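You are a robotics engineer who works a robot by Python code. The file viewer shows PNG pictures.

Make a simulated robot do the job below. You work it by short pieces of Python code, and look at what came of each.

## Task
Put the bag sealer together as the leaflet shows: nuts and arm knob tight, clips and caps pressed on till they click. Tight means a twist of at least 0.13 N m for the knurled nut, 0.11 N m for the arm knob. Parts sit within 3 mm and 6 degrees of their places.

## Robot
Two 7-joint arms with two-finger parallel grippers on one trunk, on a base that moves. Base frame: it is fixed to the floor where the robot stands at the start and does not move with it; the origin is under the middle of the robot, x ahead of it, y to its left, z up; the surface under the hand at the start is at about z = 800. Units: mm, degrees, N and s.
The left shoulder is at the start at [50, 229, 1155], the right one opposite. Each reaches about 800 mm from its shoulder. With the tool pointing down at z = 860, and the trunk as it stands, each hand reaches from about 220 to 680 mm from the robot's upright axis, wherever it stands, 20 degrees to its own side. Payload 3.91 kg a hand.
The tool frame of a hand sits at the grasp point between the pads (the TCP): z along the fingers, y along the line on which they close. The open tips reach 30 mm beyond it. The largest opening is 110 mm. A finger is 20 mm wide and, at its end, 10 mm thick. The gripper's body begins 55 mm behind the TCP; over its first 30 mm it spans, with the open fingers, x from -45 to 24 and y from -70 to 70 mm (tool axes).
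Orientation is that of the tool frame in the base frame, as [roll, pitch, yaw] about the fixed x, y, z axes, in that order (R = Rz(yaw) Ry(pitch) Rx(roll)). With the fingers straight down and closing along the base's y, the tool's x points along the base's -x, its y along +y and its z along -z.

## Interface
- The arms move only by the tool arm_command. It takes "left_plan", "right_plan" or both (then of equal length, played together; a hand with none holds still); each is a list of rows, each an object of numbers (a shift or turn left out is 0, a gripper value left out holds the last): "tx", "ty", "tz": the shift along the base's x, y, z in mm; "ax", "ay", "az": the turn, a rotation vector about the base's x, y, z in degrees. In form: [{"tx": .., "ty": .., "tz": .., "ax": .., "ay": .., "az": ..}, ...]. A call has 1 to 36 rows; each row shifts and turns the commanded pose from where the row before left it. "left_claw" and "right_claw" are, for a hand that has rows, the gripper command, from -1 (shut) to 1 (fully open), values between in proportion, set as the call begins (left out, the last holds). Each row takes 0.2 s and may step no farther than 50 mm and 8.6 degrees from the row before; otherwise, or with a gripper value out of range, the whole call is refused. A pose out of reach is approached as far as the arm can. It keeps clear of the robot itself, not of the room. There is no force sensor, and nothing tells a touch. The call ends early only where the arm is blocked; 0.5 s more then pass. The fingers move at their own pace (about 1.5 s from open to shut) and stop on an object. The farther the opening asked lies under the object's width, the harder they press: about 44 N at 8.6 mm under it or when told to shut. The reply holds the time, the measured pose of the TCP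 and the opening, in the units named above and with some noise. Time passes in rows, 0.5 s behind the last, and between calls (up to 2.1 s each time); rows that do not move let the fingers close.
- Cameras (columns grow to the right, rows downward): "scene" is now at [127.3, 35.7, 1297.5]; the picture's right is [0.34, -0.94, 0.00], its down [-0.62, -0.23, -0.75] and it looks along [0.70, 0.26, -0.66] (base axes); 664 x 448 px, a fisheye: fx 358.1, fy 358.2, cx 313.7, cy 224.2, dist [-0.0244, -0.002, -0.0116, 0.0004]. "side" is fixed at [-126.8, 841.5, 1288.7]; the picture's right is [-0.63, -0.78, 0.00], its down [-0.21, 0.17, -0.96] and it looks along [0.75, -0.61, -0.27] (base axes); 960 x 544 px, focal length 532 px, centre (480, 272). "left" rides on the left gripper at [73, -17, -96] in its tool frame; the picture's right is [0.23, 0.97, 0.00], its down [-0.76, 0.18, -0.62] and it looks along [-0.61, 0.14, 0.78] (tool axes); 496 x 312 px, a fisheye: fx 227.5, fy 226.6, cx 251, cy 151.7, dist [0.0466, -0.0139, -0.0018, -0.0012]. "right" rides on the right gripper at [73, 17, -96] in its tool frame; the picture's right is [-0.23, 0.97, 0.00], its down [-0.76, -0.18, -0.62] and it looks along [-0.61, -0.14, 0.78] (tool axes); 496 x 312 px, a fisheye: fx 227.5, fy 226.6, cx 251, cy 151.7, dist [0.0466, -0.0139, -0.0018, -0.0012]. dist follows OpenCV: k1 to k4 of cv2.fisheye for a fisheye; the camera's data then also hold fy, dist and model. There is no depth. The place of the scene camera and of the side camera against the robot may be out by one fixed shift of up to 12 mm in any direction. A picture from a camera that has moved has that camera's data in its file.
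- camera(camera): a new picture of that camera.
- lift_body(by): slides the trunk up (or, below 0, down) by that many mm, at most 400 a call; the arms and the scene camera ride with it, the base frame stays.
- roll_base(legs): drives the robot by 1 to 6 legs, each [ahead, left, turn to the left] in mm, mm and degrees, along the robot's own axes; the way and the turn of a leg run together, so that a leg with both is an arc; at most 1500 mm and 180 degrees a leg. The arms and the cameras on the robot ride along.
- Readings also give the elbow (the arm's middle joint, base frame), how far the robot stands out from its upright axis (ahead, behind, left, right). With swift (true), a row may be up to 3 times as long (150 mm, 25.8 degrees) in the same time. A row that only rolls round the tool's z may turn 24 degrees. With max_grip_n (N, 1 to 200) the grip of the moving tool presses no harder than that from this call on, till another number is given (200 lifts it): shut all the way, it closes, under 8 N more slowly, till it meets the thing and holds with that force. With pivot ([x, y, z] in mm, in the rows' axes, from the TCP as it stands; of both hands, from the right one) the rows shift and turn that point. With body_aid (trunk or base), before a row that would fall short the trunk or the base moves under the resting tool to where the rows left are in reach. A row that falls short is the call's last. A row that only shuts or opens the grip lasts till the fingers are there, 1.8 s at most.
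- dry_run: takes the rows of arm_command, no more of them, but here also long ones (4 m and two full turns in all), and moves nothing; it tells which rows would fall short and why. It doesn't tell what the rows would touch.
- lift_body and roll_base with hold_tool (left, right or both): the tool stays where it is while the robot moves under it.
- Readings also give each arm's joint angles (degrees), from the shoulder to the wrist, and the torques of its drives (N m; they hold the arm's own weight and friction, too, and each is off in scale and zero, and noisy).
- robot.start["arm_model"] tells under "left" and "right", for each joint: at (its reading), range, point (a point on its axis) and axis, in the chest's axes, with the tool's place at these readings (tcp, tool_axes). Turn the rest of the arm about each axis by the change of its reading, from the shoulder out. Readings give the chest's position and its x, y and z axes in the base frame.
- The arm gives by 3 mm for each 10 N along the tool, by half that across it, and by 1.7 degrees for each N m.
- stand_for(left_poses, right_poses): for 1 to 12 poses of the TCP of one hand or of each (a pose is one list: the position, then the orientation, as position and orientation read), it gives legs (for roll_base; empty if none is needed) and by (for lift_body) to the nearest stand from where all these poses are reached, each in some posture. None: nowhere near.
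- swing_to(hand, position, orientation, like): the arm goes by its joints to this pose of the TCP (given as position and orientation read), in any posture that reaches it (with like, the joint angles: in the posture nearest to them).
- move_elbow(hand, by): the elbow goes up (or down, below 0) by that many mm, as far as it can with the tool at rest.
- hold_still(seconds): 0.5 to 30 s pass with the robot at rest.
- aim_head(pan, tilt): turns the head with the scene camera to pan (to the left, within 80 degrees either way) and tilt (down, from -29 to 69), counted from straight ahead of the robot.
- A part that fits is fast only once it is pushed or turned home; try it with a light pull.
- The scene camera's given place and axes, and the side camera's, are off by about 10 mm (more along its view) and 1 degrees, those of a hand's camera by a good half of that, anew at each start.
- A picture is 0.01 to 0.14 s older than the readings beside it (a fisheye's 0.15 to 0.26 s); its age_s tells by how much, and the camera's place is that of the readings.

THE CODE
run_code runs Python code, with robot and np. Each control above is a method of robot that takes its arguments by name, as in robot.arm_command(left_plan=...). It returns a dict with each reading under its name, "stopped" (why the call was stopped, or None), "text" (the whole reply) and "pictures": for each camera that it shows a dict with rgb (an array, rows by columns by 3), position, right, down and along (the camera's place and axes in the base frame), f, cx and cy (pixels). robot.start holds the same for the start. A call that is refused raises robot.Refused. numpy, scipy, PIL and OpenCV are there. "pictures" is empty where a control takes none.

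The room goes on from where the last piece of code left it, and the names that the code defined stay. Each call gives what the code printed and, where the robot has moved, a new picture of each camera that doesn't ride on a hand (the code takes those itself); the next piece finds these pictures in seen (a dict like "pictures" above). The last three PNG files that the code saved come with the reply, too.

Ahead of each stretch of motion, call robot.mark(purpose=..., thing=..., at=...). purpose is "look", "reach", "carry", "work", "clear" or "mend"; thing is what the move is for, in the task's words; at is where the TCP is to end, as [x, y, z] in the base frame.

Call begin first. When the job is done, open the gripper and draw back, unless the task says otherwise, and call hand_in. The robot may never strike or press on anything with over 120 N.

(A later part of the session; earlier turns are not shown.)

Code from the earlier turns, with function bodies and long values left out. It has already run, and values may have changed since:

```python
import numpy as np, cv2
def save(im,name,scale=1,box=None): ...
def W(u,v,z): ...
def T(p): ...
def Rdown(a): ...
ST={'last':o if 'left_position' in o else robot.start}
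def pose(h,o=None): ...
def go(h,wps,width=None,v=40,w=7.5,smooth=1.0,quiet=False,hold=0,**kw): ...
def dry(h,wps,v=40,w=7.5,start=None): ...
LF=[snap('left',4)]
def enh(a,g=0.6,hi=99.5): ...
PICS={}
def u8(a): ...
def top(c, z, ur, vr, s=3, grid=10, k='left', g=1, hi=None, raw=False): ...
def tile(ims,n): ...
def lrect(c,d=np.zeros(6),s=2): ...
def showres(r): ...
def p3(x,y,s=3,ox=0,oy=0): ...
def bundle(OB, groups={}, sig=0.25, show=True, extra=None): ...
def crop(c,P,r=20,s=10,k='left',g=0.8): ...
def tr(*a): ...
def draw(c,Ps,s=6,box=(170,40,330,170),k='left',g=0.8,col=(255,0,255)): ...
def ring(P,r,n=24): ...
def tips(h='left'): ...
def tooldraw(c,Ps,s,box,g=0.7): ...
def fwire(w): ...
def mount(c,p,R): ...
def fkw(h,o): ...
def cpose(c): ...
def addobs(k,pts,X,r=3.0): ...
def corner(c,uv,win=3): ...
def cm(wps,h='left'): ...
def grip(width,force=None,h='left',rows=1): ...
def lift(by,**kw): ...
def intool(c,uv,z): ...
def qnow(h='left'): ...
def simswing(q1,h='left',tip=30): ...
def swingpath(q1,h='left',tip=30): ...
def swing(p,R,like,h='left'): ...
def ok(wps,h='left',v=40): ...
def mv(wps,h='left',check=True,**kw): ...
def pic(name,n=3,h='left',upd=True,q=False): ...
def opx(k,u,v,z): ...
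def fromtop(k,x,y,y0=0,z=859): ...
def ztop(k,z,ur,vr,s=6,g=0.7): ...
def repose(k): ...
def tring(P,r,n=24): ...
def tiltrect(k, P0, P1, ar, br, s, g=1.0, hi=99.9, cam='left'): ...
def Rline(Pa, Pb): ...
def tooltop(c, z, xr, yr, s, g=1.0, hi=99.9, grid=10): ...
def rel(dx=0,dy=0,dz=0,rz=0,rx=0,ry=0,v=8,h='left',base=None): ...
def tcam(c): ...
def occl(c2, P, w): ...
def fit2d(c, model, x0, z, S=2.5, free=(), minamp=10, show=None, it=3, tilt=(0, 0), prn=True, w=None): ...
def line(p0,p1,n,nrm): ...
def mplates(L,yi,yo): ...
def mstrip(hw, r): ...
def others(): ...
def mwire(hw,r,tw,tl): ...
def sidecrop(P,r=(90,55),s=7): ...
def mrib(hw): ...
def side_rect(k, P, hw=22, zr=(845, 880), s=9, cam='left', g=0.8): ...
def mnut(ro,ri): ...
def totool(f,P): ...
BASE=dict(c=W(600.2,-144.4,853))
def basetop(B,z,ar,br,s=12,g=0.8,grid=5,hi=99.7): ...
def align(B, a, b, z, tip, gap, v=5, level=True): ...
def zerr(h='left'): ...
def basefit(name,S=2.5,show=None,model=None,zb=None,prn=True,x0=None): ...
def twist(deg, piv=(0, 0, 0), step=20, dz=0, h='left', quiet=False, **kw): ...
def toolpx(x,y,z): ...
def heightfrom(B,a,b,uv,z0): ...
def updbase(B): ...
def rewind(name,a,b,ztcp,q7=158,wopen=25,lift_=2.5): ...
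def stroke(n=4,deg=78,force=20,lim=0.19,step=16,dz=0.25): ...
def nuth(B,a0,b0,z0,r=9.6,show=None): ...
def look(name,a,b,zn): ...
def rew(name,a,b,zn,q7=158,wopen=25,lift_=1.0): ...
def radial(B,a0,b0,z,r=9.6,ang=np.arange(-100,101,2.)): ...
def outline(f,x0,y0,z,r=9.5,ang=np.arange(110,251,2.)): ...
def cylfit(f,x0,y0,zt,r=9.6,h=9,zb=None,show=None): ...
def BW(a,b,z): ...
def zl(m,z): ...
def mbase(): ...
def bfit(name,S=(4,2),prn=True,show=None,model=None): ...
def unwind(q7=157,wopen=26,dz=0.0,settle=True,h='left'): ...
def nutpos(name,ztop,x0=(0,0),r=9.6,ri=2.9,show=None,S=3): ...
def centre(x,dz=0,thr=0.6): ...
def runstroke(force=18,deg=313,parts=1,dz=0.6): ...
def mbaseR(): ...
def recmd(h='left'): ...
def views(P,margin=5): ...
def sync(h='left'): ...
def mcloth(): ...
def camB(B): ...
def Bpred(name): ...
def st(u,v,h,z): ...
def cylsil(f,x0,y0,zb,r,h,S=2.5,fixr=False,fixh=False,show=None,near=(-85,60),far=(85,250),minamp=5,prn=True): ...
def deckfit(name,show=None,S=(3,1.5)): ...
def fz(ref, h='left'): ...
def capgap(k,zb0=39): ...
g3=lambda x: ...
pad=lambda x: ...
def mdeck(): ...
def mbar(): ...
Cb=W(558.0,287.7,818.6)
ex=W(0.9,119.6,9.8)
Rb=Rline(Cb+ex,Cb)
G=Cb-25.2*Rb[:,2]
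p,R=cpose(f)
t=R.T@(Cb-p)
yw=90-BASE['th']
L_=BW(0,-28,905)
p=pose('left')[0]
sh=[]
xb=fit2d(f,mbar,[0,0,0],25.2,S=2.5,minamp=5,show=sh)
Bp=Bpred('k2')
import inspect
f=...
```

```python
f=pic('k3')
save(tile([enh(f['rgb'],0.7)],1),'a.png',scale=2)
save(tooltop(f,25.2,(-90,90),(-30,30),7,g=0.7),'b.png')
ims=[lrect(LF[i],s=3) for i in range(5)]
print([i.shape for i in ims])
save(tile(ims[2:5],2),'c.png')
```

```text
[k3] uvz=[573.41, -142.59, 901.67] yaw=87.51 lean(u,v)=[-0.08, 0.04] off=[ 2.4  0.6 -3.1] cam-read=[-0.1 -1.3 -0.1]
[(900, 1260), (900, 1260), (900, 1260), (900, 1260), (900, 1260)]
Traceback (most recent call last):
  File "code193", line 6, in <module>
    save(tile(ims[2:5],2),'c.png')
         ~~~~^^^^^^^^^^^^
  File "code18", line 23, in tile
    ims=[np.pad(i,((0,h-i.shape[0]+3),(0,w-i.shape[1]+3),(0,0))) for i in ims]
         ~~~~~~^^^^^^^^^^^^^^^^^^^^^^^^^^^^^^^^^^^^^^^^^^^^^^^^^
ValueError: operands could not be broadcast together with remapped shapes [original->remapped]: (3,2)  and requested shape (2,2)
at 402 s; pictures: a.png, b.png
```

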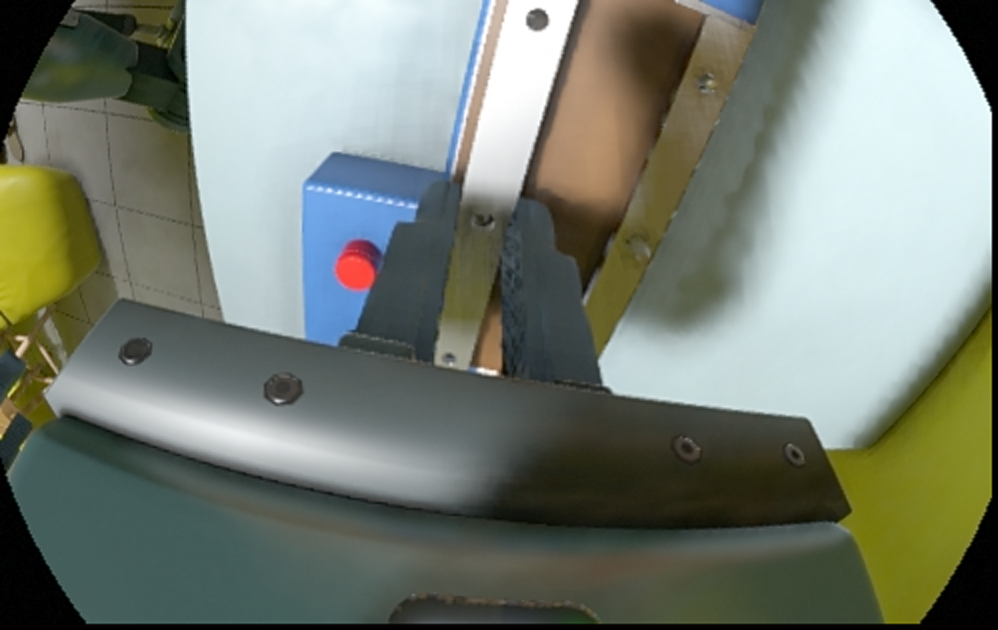

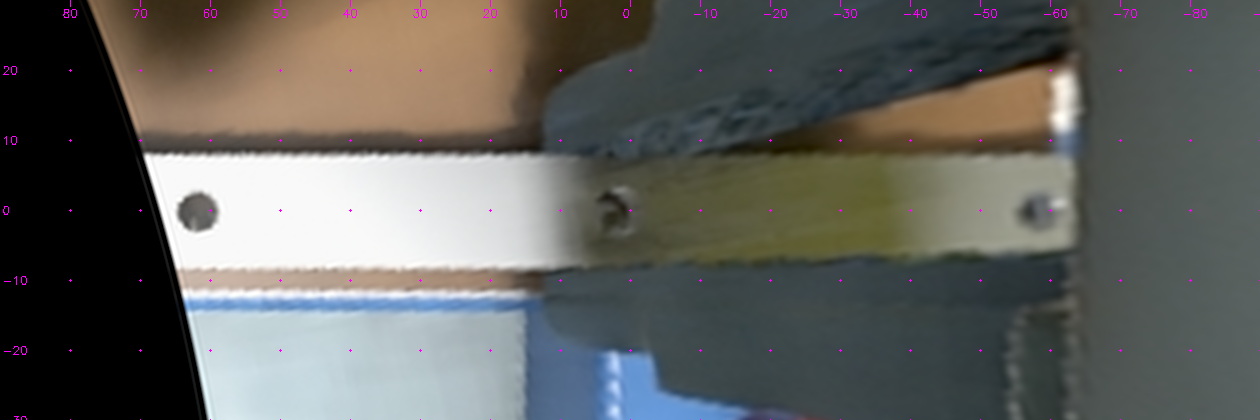

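```python
g3=lambda a:np.dstack([a]*3) if a.ndim==2 else a
for i,n in zip((2,3,4),'abc'): save(g3(u8(ims[i])),n+'.png')
Bp=Bpred('k3')
for a in(-60,0,60): print(a,Bp(a+1.0,-26.6,871).round(2),Bp(a+1.0,-26.6,865).round(2))
print(xb, zerr())
```

```text
-60 [-60.5  -0.9  30.6] [-60.5  -0.9  36.6]
0 [-0.5 -0.6 30.7] [-0.5 -0.6 36.7]
60 [59.5 -0.2 30.7] [59.5 -0.2 36.7]
[ 1.8 -0.2 -0. ] -3.199999999999932
at 402 s; pictures: a.png, b.png, c.png
```

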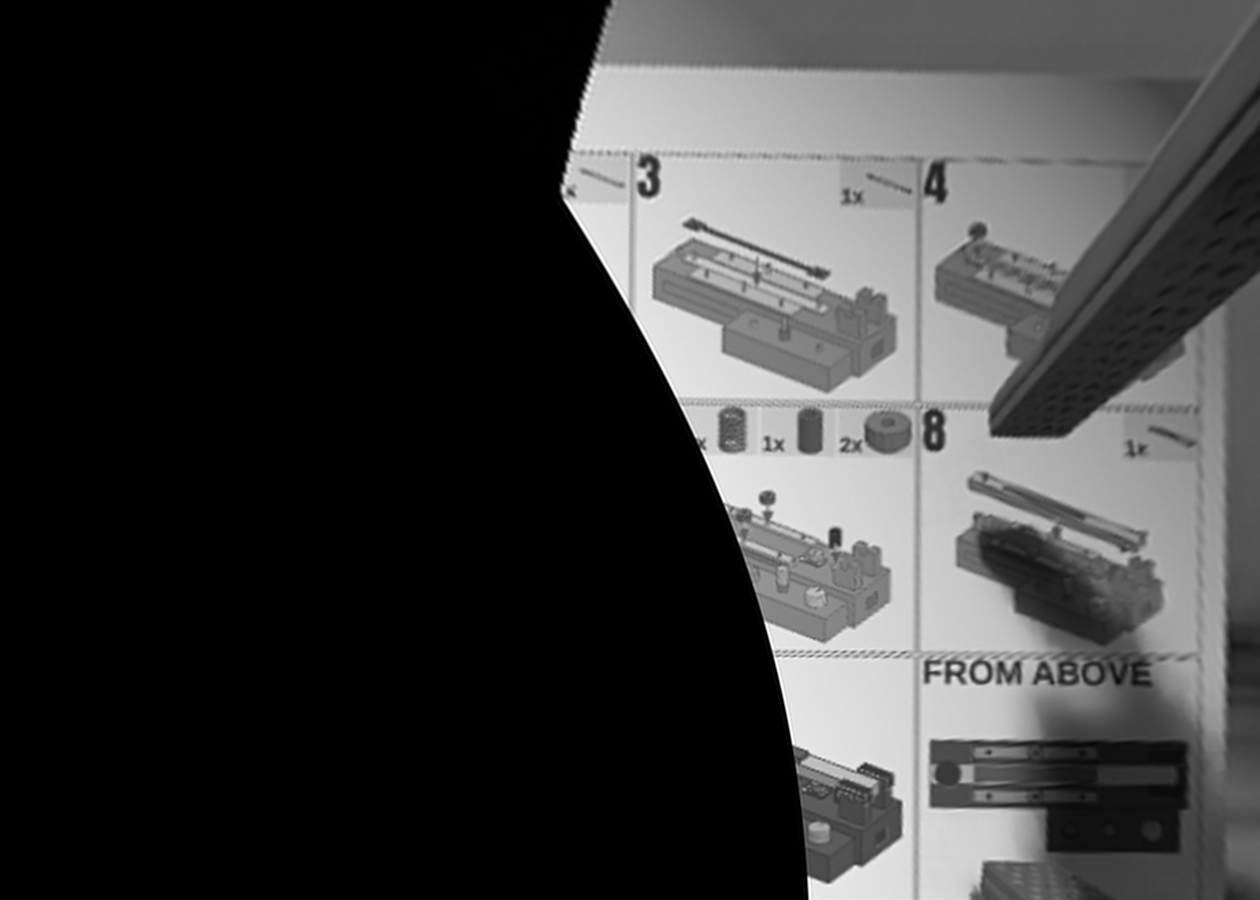

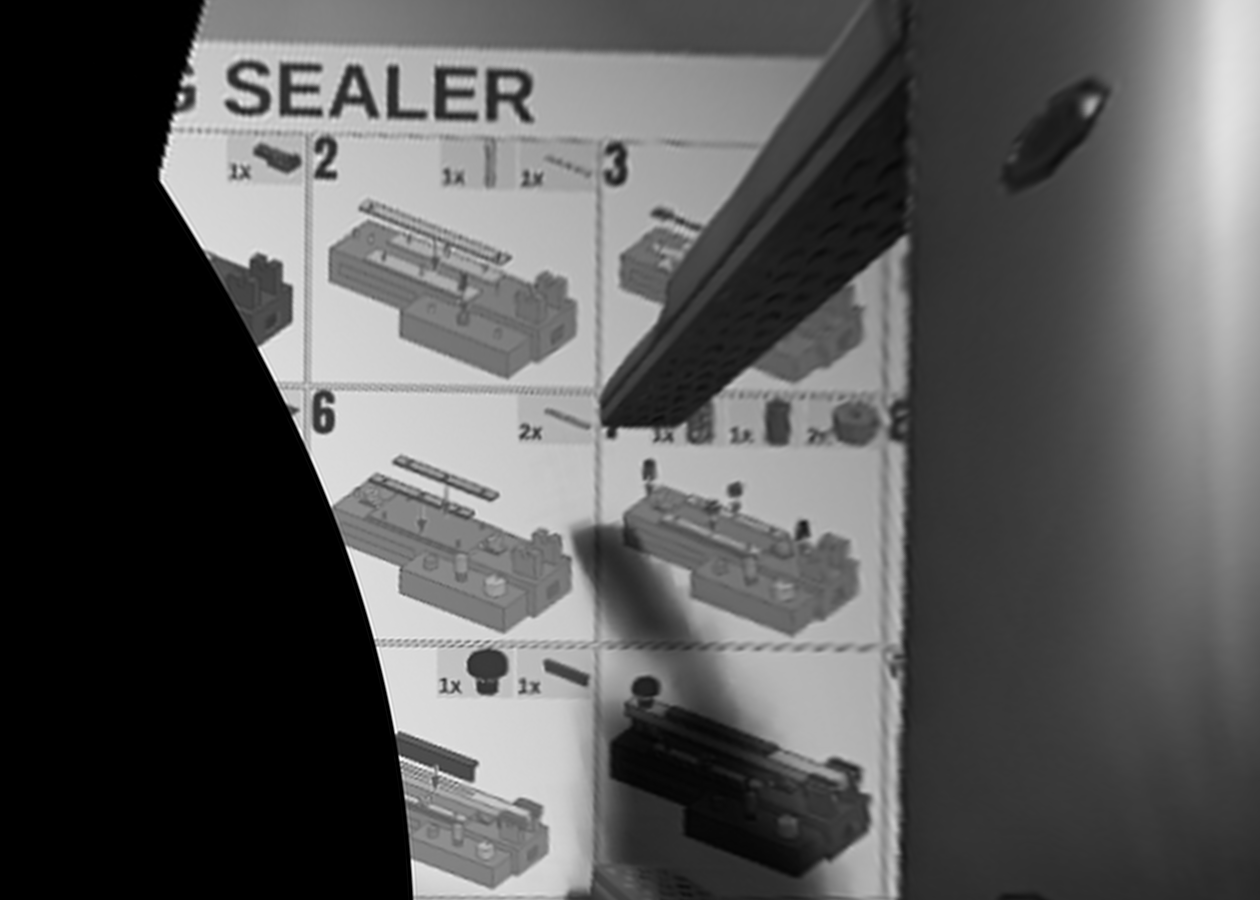

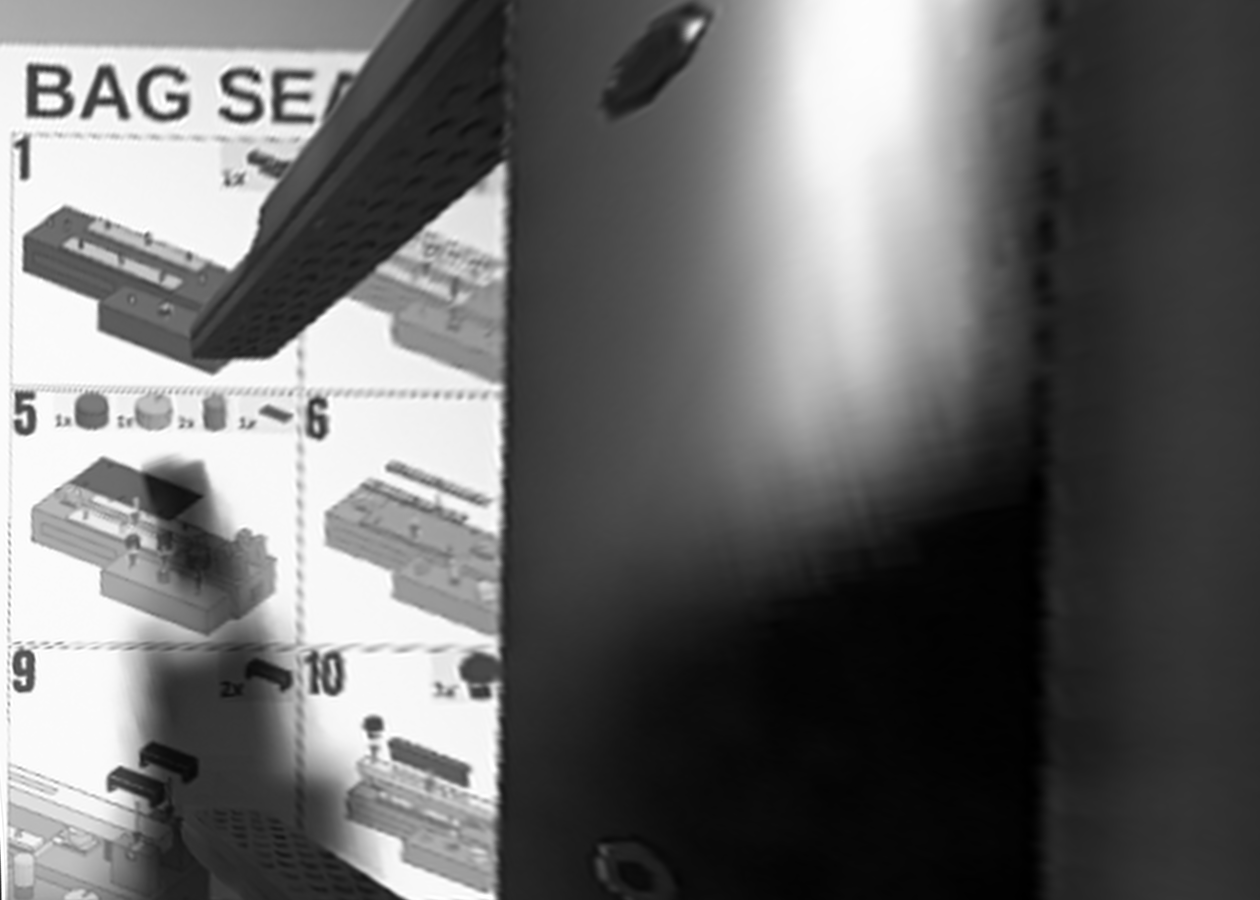

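```python
robot.mark(purpose='carry',thing='clamp bar',at=[float(x) for x in W(573.4,-145,886.5)])
ref=ST['last']['left_joint torques']
go('left',[rel(-2.3,-0.45,0.3,0.33),rel(-2.3,-0.45,6.0,0.33,v=5)],hold=3)
f=pic('k4');print(fz(ref),zerr())
save(tooltop(f,25.2,(-70,70),(-20,20),9,g=0.7),'b.png')
save(enh(f['rgb'],0.7),'a.png',scale=2)
```

```text
t=403.5 uvz=[ 571.2 -145.   896.1] err=[ 0.8  0.5 -2.7] rerr=[0.01, 0.1, 0.08] yaw=86.90 w=15.2 q=[81.7, 39.4, -75.1, 100.8, 85.5, -100.7, 1.3] elb=[ 573.8  150.2 1032.8] tq=[13.78, 0.85, 5.71, 0.81, 0.03, -0.05, -0.05] stop=None
[k4] uvz=[572.06, -145.56, 896.92] yaw=87.05 lean(u,v)=[-0.02, 0.04] off=[ 1.6 -0.1 -1.9] cam-read=[ 1.3 -0.2  1.4]
[-0.1 -0.  -0.7] -2.699999999999932
at 404 s; pictures: scene, side, b.png, a.png
```

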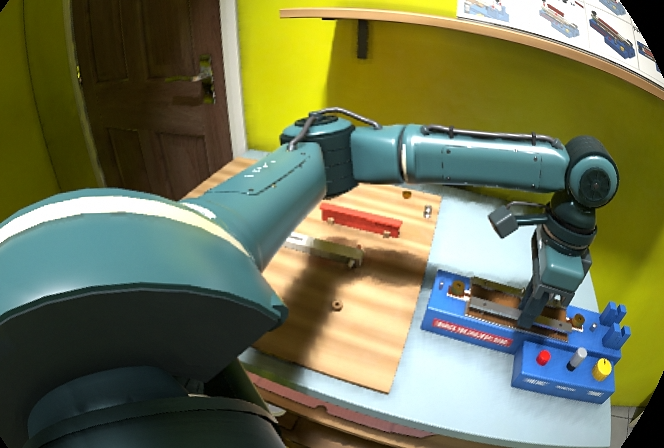

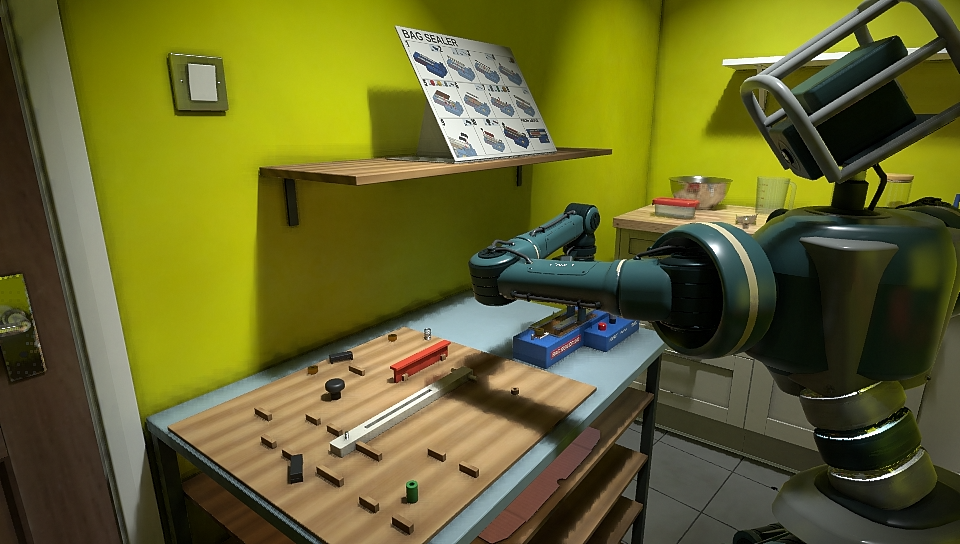

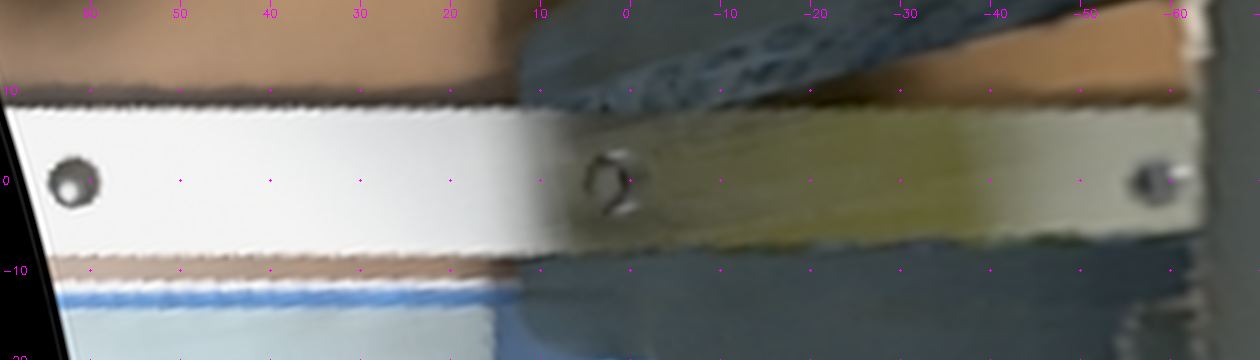

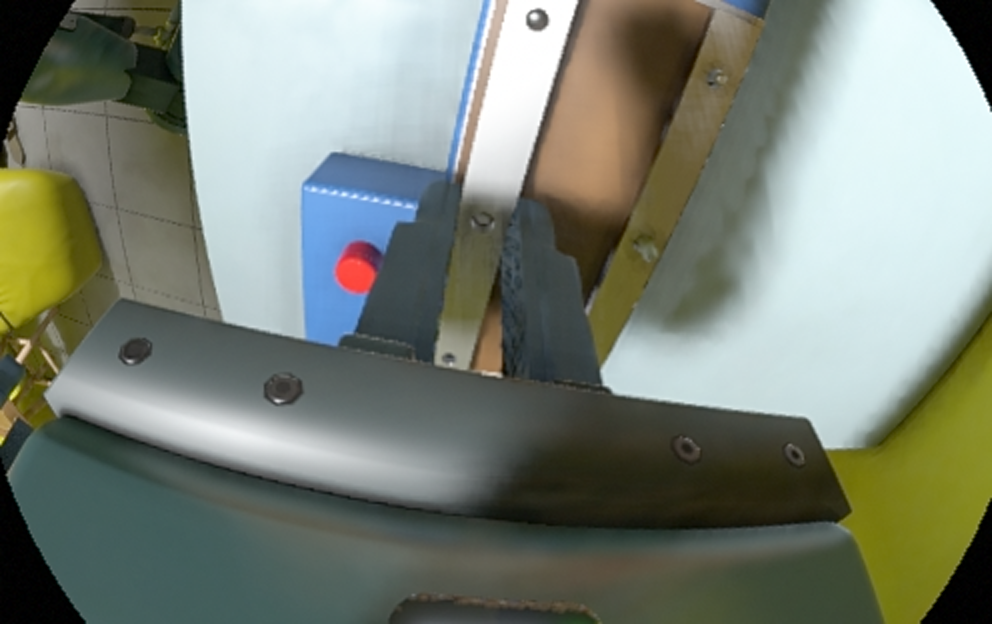

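```python
go('left',[rel(0,0,9.9,v=7)],hold=3)
f=pic('k5');print(fz(ref),zerr())
save(tooltop(f,25.2,(-70,70),(-20,20),9,g=0.7),'b.png')
save(enh(f['rgb'],0.7),'a.png',scale=2)
```

```text
t=404.6 uvz=[ 570.3 -145.6  888. ] err=[-0.2 -0.2 -0.9] rerr=[0.01, 0.1, 0.08] yaw=86.90 w=15.2 q=[80.7, 39.4, -75.5, 100.9, 84.6, -99.7, 1.2] elb=[ 575.1  148.2 1028. ] tq=[14.15, -0.24, 5.67, 0.79, 0.03, -0.08, 0.0] stop=None
[k5] uvz=[571.06, -146.34, 887.59] yaw=86.93 lean(u,v)=[-0.1, -0.0] off=[ 0.6 -0.9 -1.3] cam-read=[ 1.3 -0.4 -1. ]
[ 0.1  0.3 -0.9] -0.8999999999999773
at 405 s; pictures: scene, side, b.png, a.png
```

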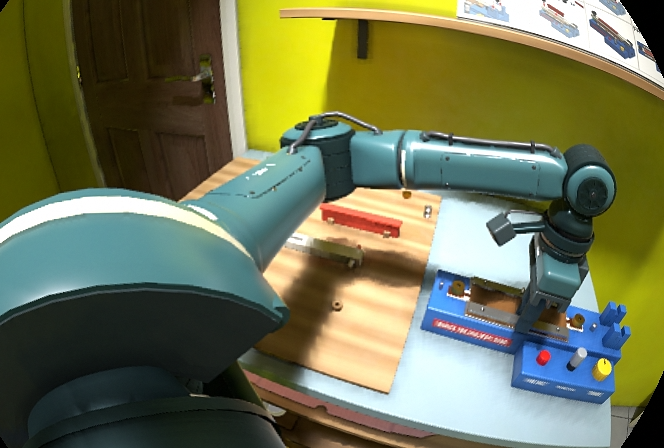

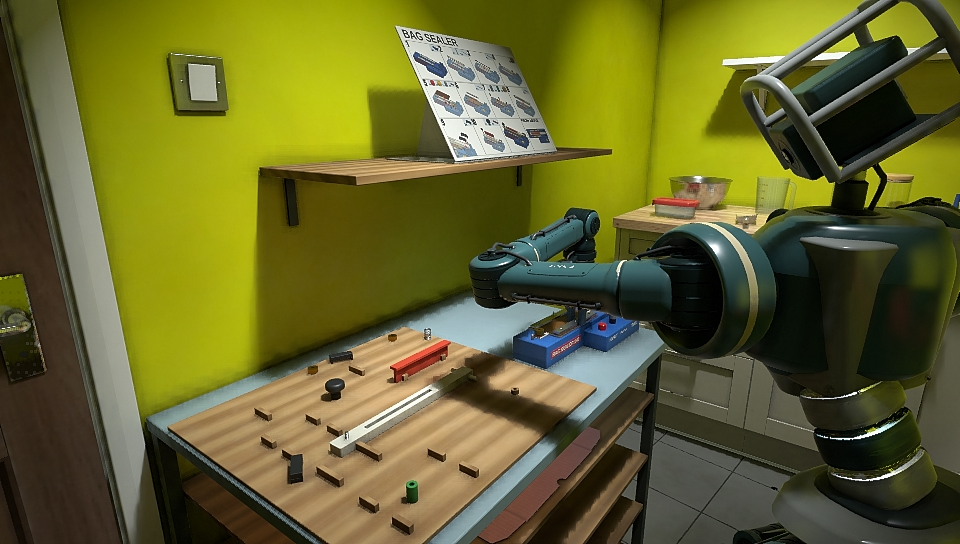

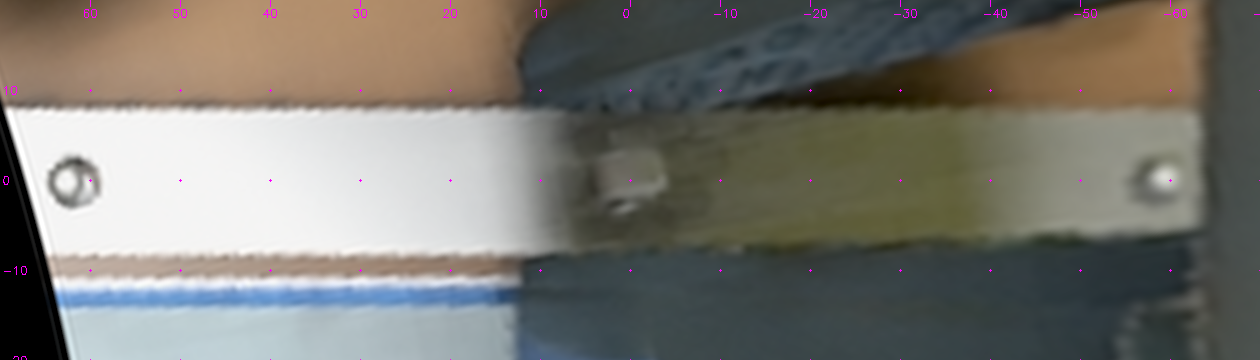

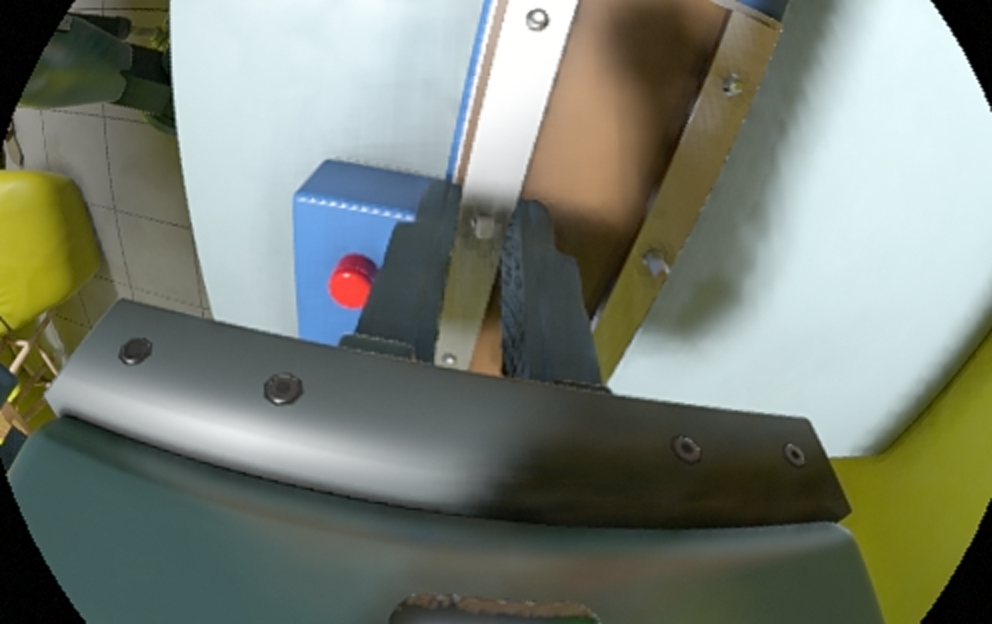

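```python
P=W(508,428,820)
print(views(P))
sc=seen['side'];PICS['side_k5']=sc
vs=views(P)
ims=[top(PICS[k],808.3,(440,580),(360,520),3,20,g=0.7,hi=99.5) for _,k,_,_ in vs[:5]]
ims.append(top(sc,808.3,(440,580),(360,520),3,20,k='side',g=0.7,hi=99.5))
save(tile(ims,3),'a.png')
```

```text
[(166, 's2', 59, [593.0, 440.0, 962.0]), (169, 'd1', 54, [505.0, 329.0, 957.0]), (391, 'f6', 36, [491.0, 111.0, 1049.0]), (445, 'L0', 50, [324.0, 209.0, 1161.0])]
at 405 s; pictures: a.png
```

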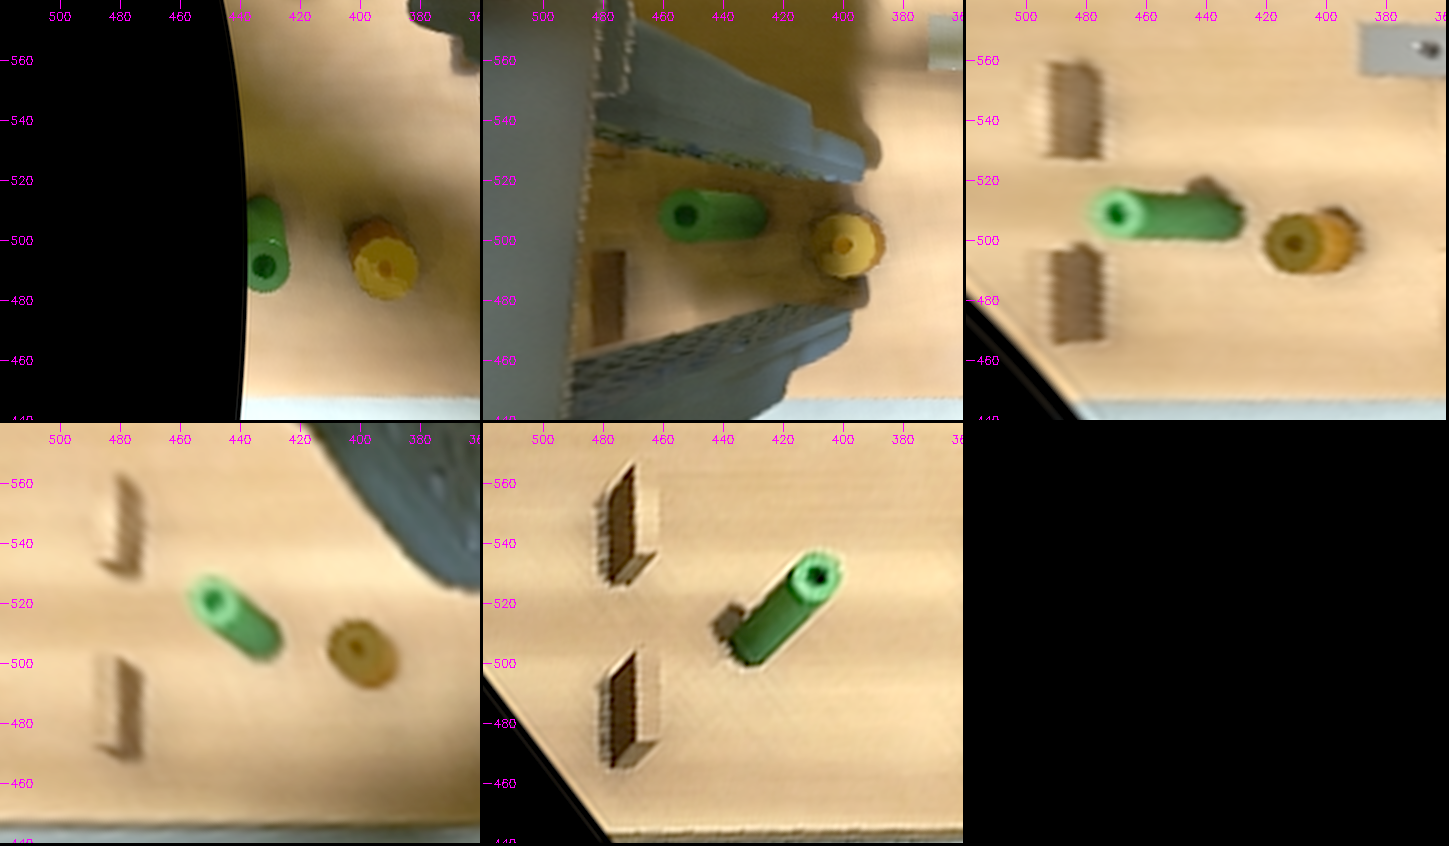

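```python
go('left',[rel(0,0,1.2,v=5)],quiet=True)
robot.mark(purpose='clear',thing='clamp bar',at=[float(x) for x in W(571,-146,918)])
go('left',[],width=28,hold=2,quiet=True)
sync()
R0=Rdown(90)
wp=[(W(571,-146,912),None,15),(W(560,-60,925),R0,40),(W(515,360,905),R0,45),(W(508,433,880),R0,25),(W(508,433,846.8),R0,12)]
print(dry('left',cm(wp)))
```

```text
every row is in reach
None
at 406 s; pictures: scene, side
```

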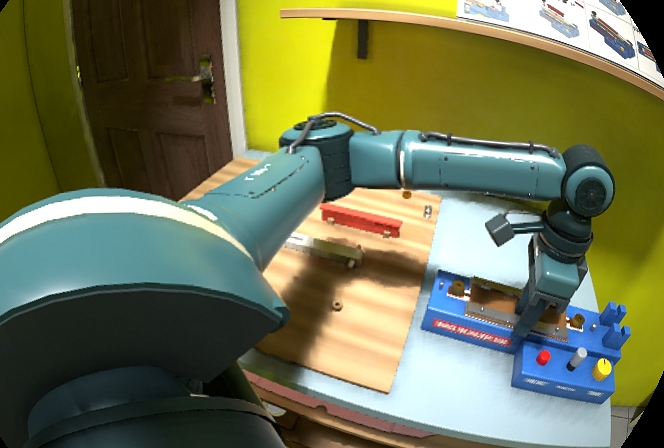

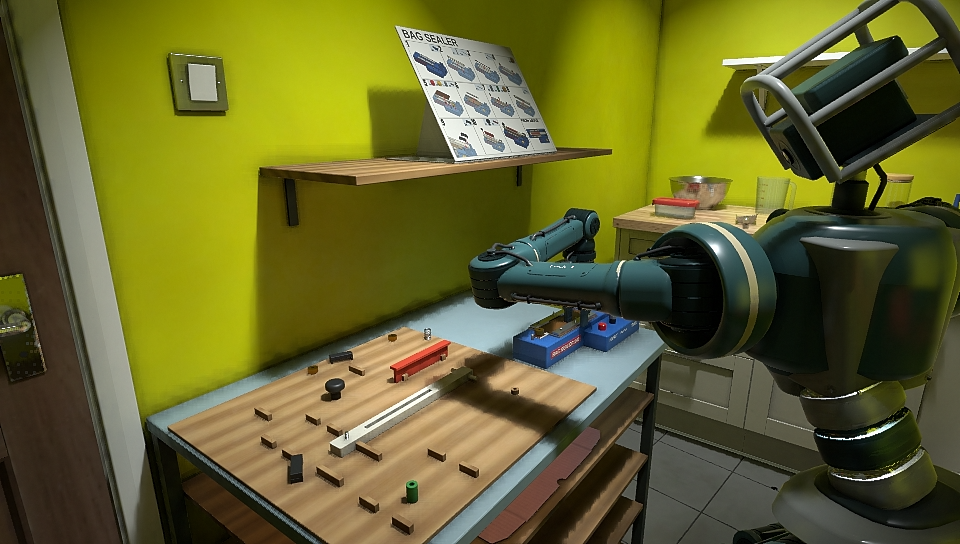

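```python
f0=pic('k6',upd=False)
robot.mark(purpose='reach',thing='green buffer',at=[float(x) for x in W(508,433,846.8)])
mv(wp,hold=3)
f=pic('m1')
show=[]
zt=cpose(f)[0][2]
x=cylsil(f,0,0,zt-808.3,7.2,24.5,show=show)
save(tile([enh(f0['rgb'],0.7),enh(f['rgb'],0.7)],1),'a.png',scale=2)
save(tooltop(f,zt-808.3-24.5,(-30,30),(-20,20),12,g=0.7),'b.png')
```

```text
[k6] uvz=[571.78, -144.94, 886.36] yaw=86.96 lean(u,v)=[0.06, -0.08] off=[ 0.5 -1.3 -0.5] cam-read=[ 0.7 -1.6 -1.3]
t=410.8 uvz=[504.4 431.8 846.9] err=[-3.3 -2.   0.3] rerr=[0.2, -0.3, -0.0] yaw=90.00 w=28.8 q=[83.2, 138.6, -94.1, 111.3, 91.5, -79.9, -83.4] elb=[ 207.7  447.  1087.5] tq=[-4.5, 2.33, 5.29, -0.06, 0.01, -0.05, 0.02] stop=None
[m1] uvz=[504.67, 431.12, 846.89] yaw=90.11 lean(u,v)=[0.18, 0.14] off=[-3.  -2.7  0.3] cam-read=[ 0.2 -0.3 -0.2]
cyl x,y,r,h [2.62, 1.8, 7.28, 24.08] n 50
at 411 s; pictures: scene, side, a.png, b.png
```

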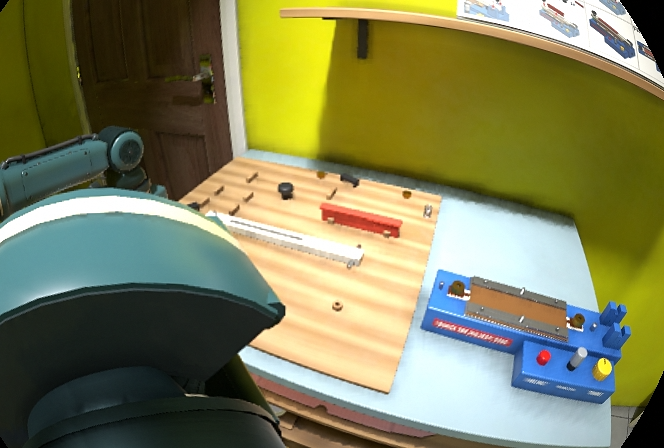

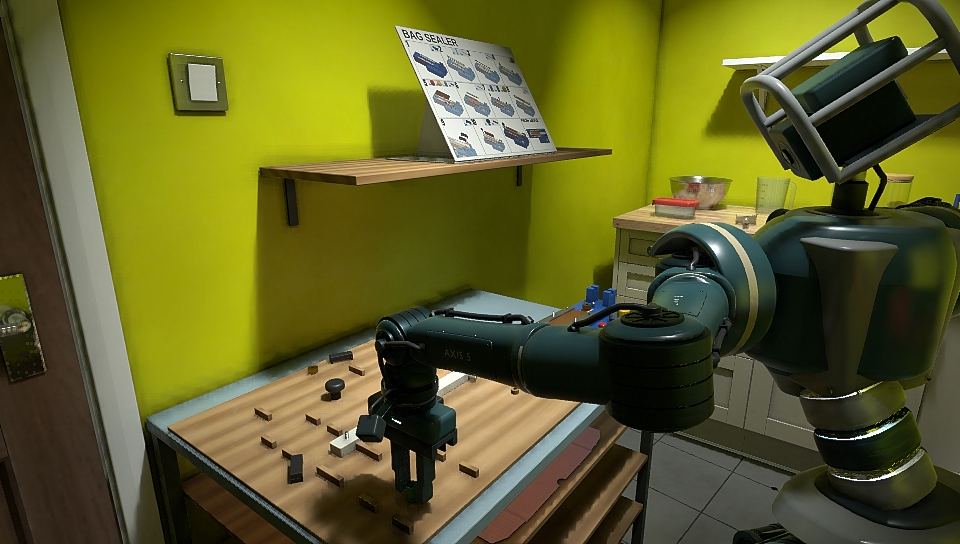

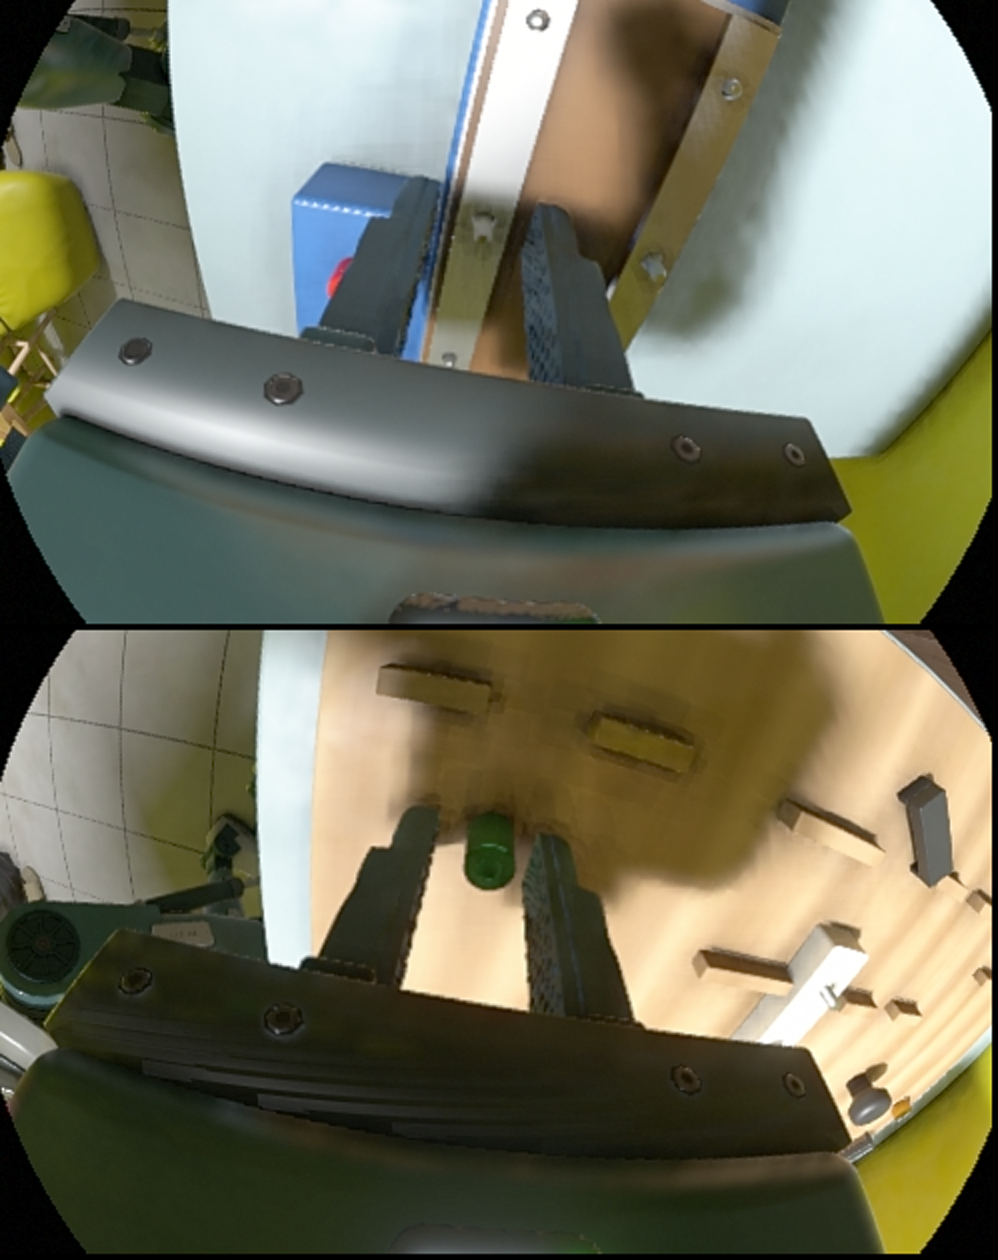

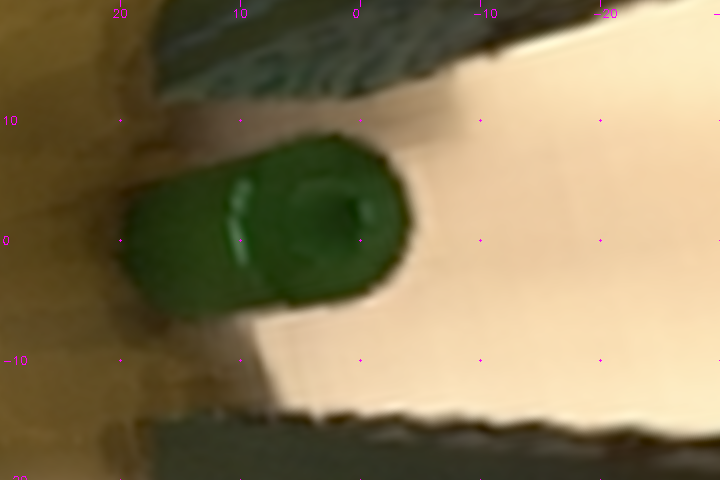

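```python
go('left',[rel(2.6,1.8,0.3)],quiet=True)
go('left',[],width=0,hold=1,max_grip_n=20)
f=pic('m2');ZBUF=cpose(f)[0][2]-808.3
xbuf=cylsil(f,0,0,ZBUF,7.2,24.1);print(ZBUF)
sync()
Rb=Rdown(90-BASE['th']);pg=T(BW(126.0,1.2,0));print(pg)
robot.mark(purpose='carry',thing='green buffer',at=[float(x) for x in BW(126,1.2,891)])
p0=T(pose('left')[0])
wp=[(W(p0[0],p0[1],872),None,15),(W(520,380,905),Rb,35),(W(pg[0]-10,pg[1]+60,926),Rb,45),(W(pg[0]-2,pg[1]-1.5,922),Rb,20)]
mv(wp,hold=3)
f=pic('m3');Bp=Bpred('m3')
save(enh(f['rgb'],0.7),'a.png',scale=2)
save(tile([basetop(Bp,852.2,(80,150),(-45,45),8),basetop(Bp,863.5,(80,150),(-45,45),8)],2),'b.png')
```

```text
t=412.6 uvz=[508.5 435.1 847.4] err=[-1.  -1.3  1.1] rerr=[0.2, -0.3, -0.0] yaw=90.00 w=13.9 q=[83.2, 138.1, -94.1, 110.5, 91.7, -80.0, -83.7] elb=[ 212.3  444.1 1087.5] tq=[-4.24, 1.95, 5.44, -0.01, 0.01, -0.03, -0.03] stop=None
[m2] uvz=[507.86, 434.04, 847.26] yaw=90.25 lean(u,v)=[0.22, 0.11] off=[-1.6 -2.4  1. ] cam-read=[-1.6 -1.1 -0.5]
cyl x,y,r,h [0.48, -0.12, 6.99, 25.18] n 50
38.96193157589937
[606.8 -19.6   0. ]
t=416.5 uvz=[604.  -21.2 920.7] err=[-0.4 -0.9 -1.1] rerr=[0.09, -0.1, 0.05] yaw=87.20 w=13.9 q=[82.3, 61.3, -71.1, 110.7, 90.7, -102.7, -9.8] elb=[ 552.1  267.7 1045.8] tq=[10.58, 1.79, 5.38, 0.38, 0.03, -0.03, -0.04] stop=None
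[m3] uvz=[604.75, -22.52, 920.94] yaw=87.19 lean(u,v)=[0.11, 0.12] off=[ 0.3 -2.2 -0.9] cam-read=[ 1.1 -1.7  0.3]
at 417 s; pictures: scene, side, a.png, b.png
```

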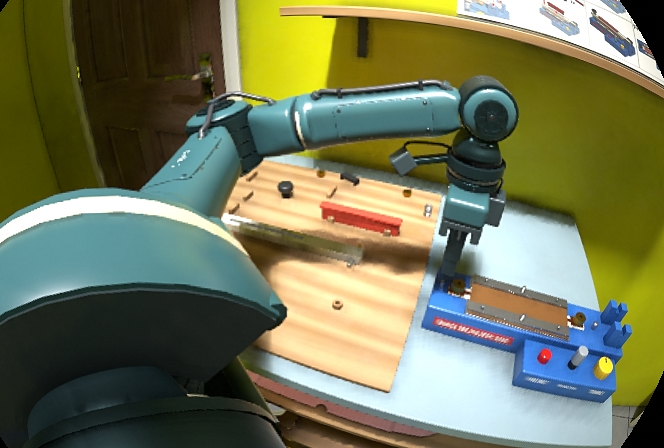

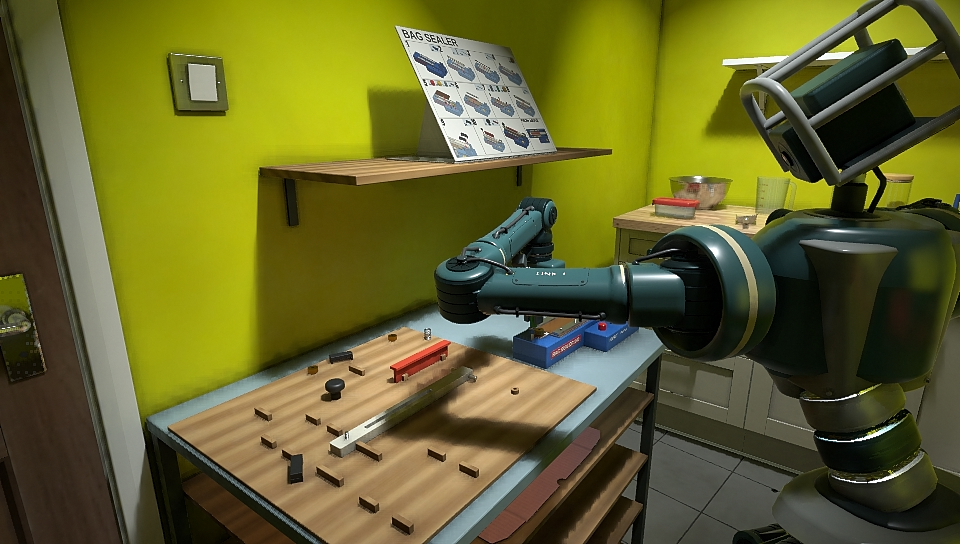

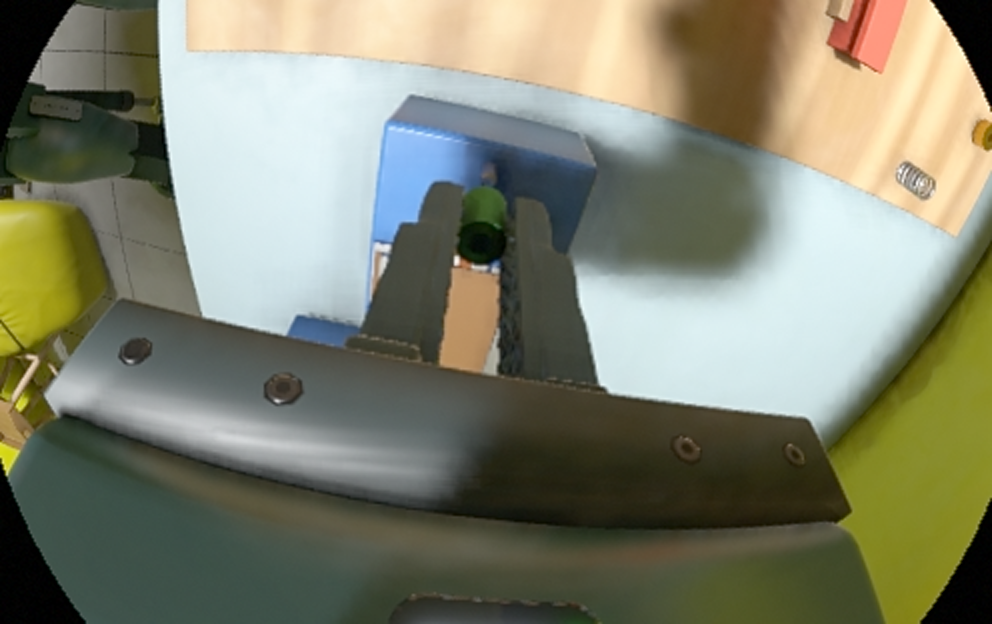

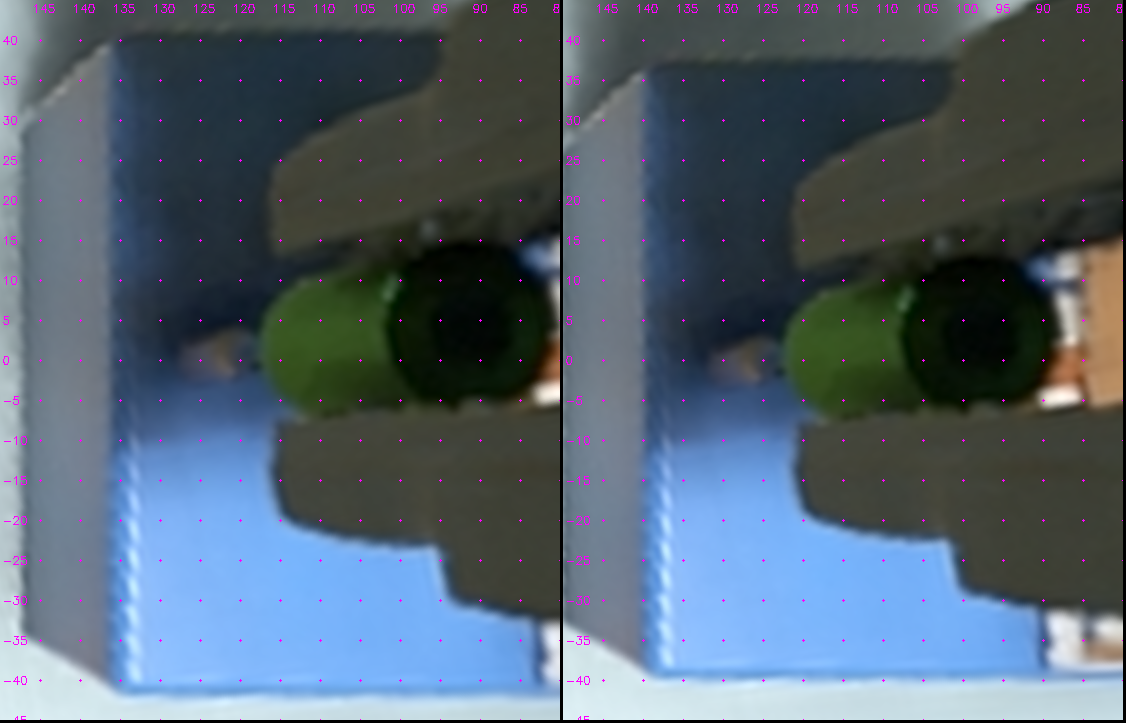

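```python
f=pic('m3',n=6);Bp=Bpred('m3')
save(tile([basetop(Bp,852.2,(112,140),(-10,10),22,g=0.6,grid=2,hi=92),basetop(Bp,863.5,(112,140),(-10,10),22,g=0.6,grid=2,hi=92)],2),'b.png')
print(Bp(124.5,0,852.2),Bp(124.5,0,863.5),camB(Bp))
xbuf=cylsil(f,0.4,0,ZBUF,7.1,24.5)
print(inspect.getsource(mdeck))
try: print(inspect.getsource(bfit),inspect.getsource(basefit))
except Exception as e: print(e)
```

```text
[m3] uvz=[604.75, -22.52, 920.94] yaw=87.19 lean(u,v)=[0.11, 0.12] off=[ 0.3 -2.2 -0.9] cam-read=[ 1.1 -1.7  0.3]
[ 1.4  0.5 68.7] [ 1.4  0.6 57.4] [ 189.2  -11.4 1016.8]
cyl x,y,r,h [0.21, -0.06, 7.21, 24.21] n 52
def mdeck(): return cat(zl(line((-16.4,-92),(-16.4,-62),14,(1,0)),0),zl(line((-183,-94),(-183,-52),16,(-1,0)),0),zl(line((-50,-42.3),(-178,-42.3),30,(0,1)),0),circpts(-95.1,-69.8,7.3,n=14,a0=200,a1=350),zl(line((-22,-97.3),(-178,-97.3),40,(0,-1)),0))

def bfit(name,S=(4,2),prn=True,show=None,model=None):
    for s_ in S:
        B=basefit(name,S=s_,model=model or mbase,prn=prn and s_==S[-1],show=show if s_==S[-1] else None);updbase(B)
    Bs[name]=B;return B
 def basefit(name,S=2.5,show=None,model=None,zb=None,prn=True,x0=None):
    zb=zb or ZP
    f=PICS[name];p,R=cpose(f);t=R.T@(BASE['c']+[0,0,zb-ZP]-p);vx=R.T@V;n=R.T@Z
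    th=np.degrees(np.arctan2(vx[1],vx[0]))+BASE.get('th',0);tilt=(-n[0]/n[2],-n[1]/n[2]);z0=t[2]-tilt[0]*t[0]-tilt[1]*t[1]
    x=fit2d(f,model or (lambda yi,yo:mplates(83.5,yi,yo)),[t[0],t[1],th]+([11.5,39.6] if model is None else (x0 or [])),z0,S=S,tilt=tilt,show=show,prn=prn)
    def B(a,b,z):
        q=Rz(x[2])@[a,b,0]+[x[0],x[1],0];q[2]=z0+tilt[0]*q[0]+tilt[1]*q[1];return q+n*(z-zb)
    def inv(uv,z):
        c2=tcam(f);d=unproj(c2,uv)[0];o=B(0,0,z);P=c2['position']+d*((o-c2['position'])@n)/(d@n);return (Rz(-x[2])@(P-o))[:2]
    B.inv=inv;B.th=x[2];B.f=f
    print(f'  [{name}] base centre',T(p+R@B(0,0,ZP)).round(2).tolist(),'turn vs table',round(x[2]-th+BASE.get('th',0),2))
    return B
at 417 s; pictures: b.png
```

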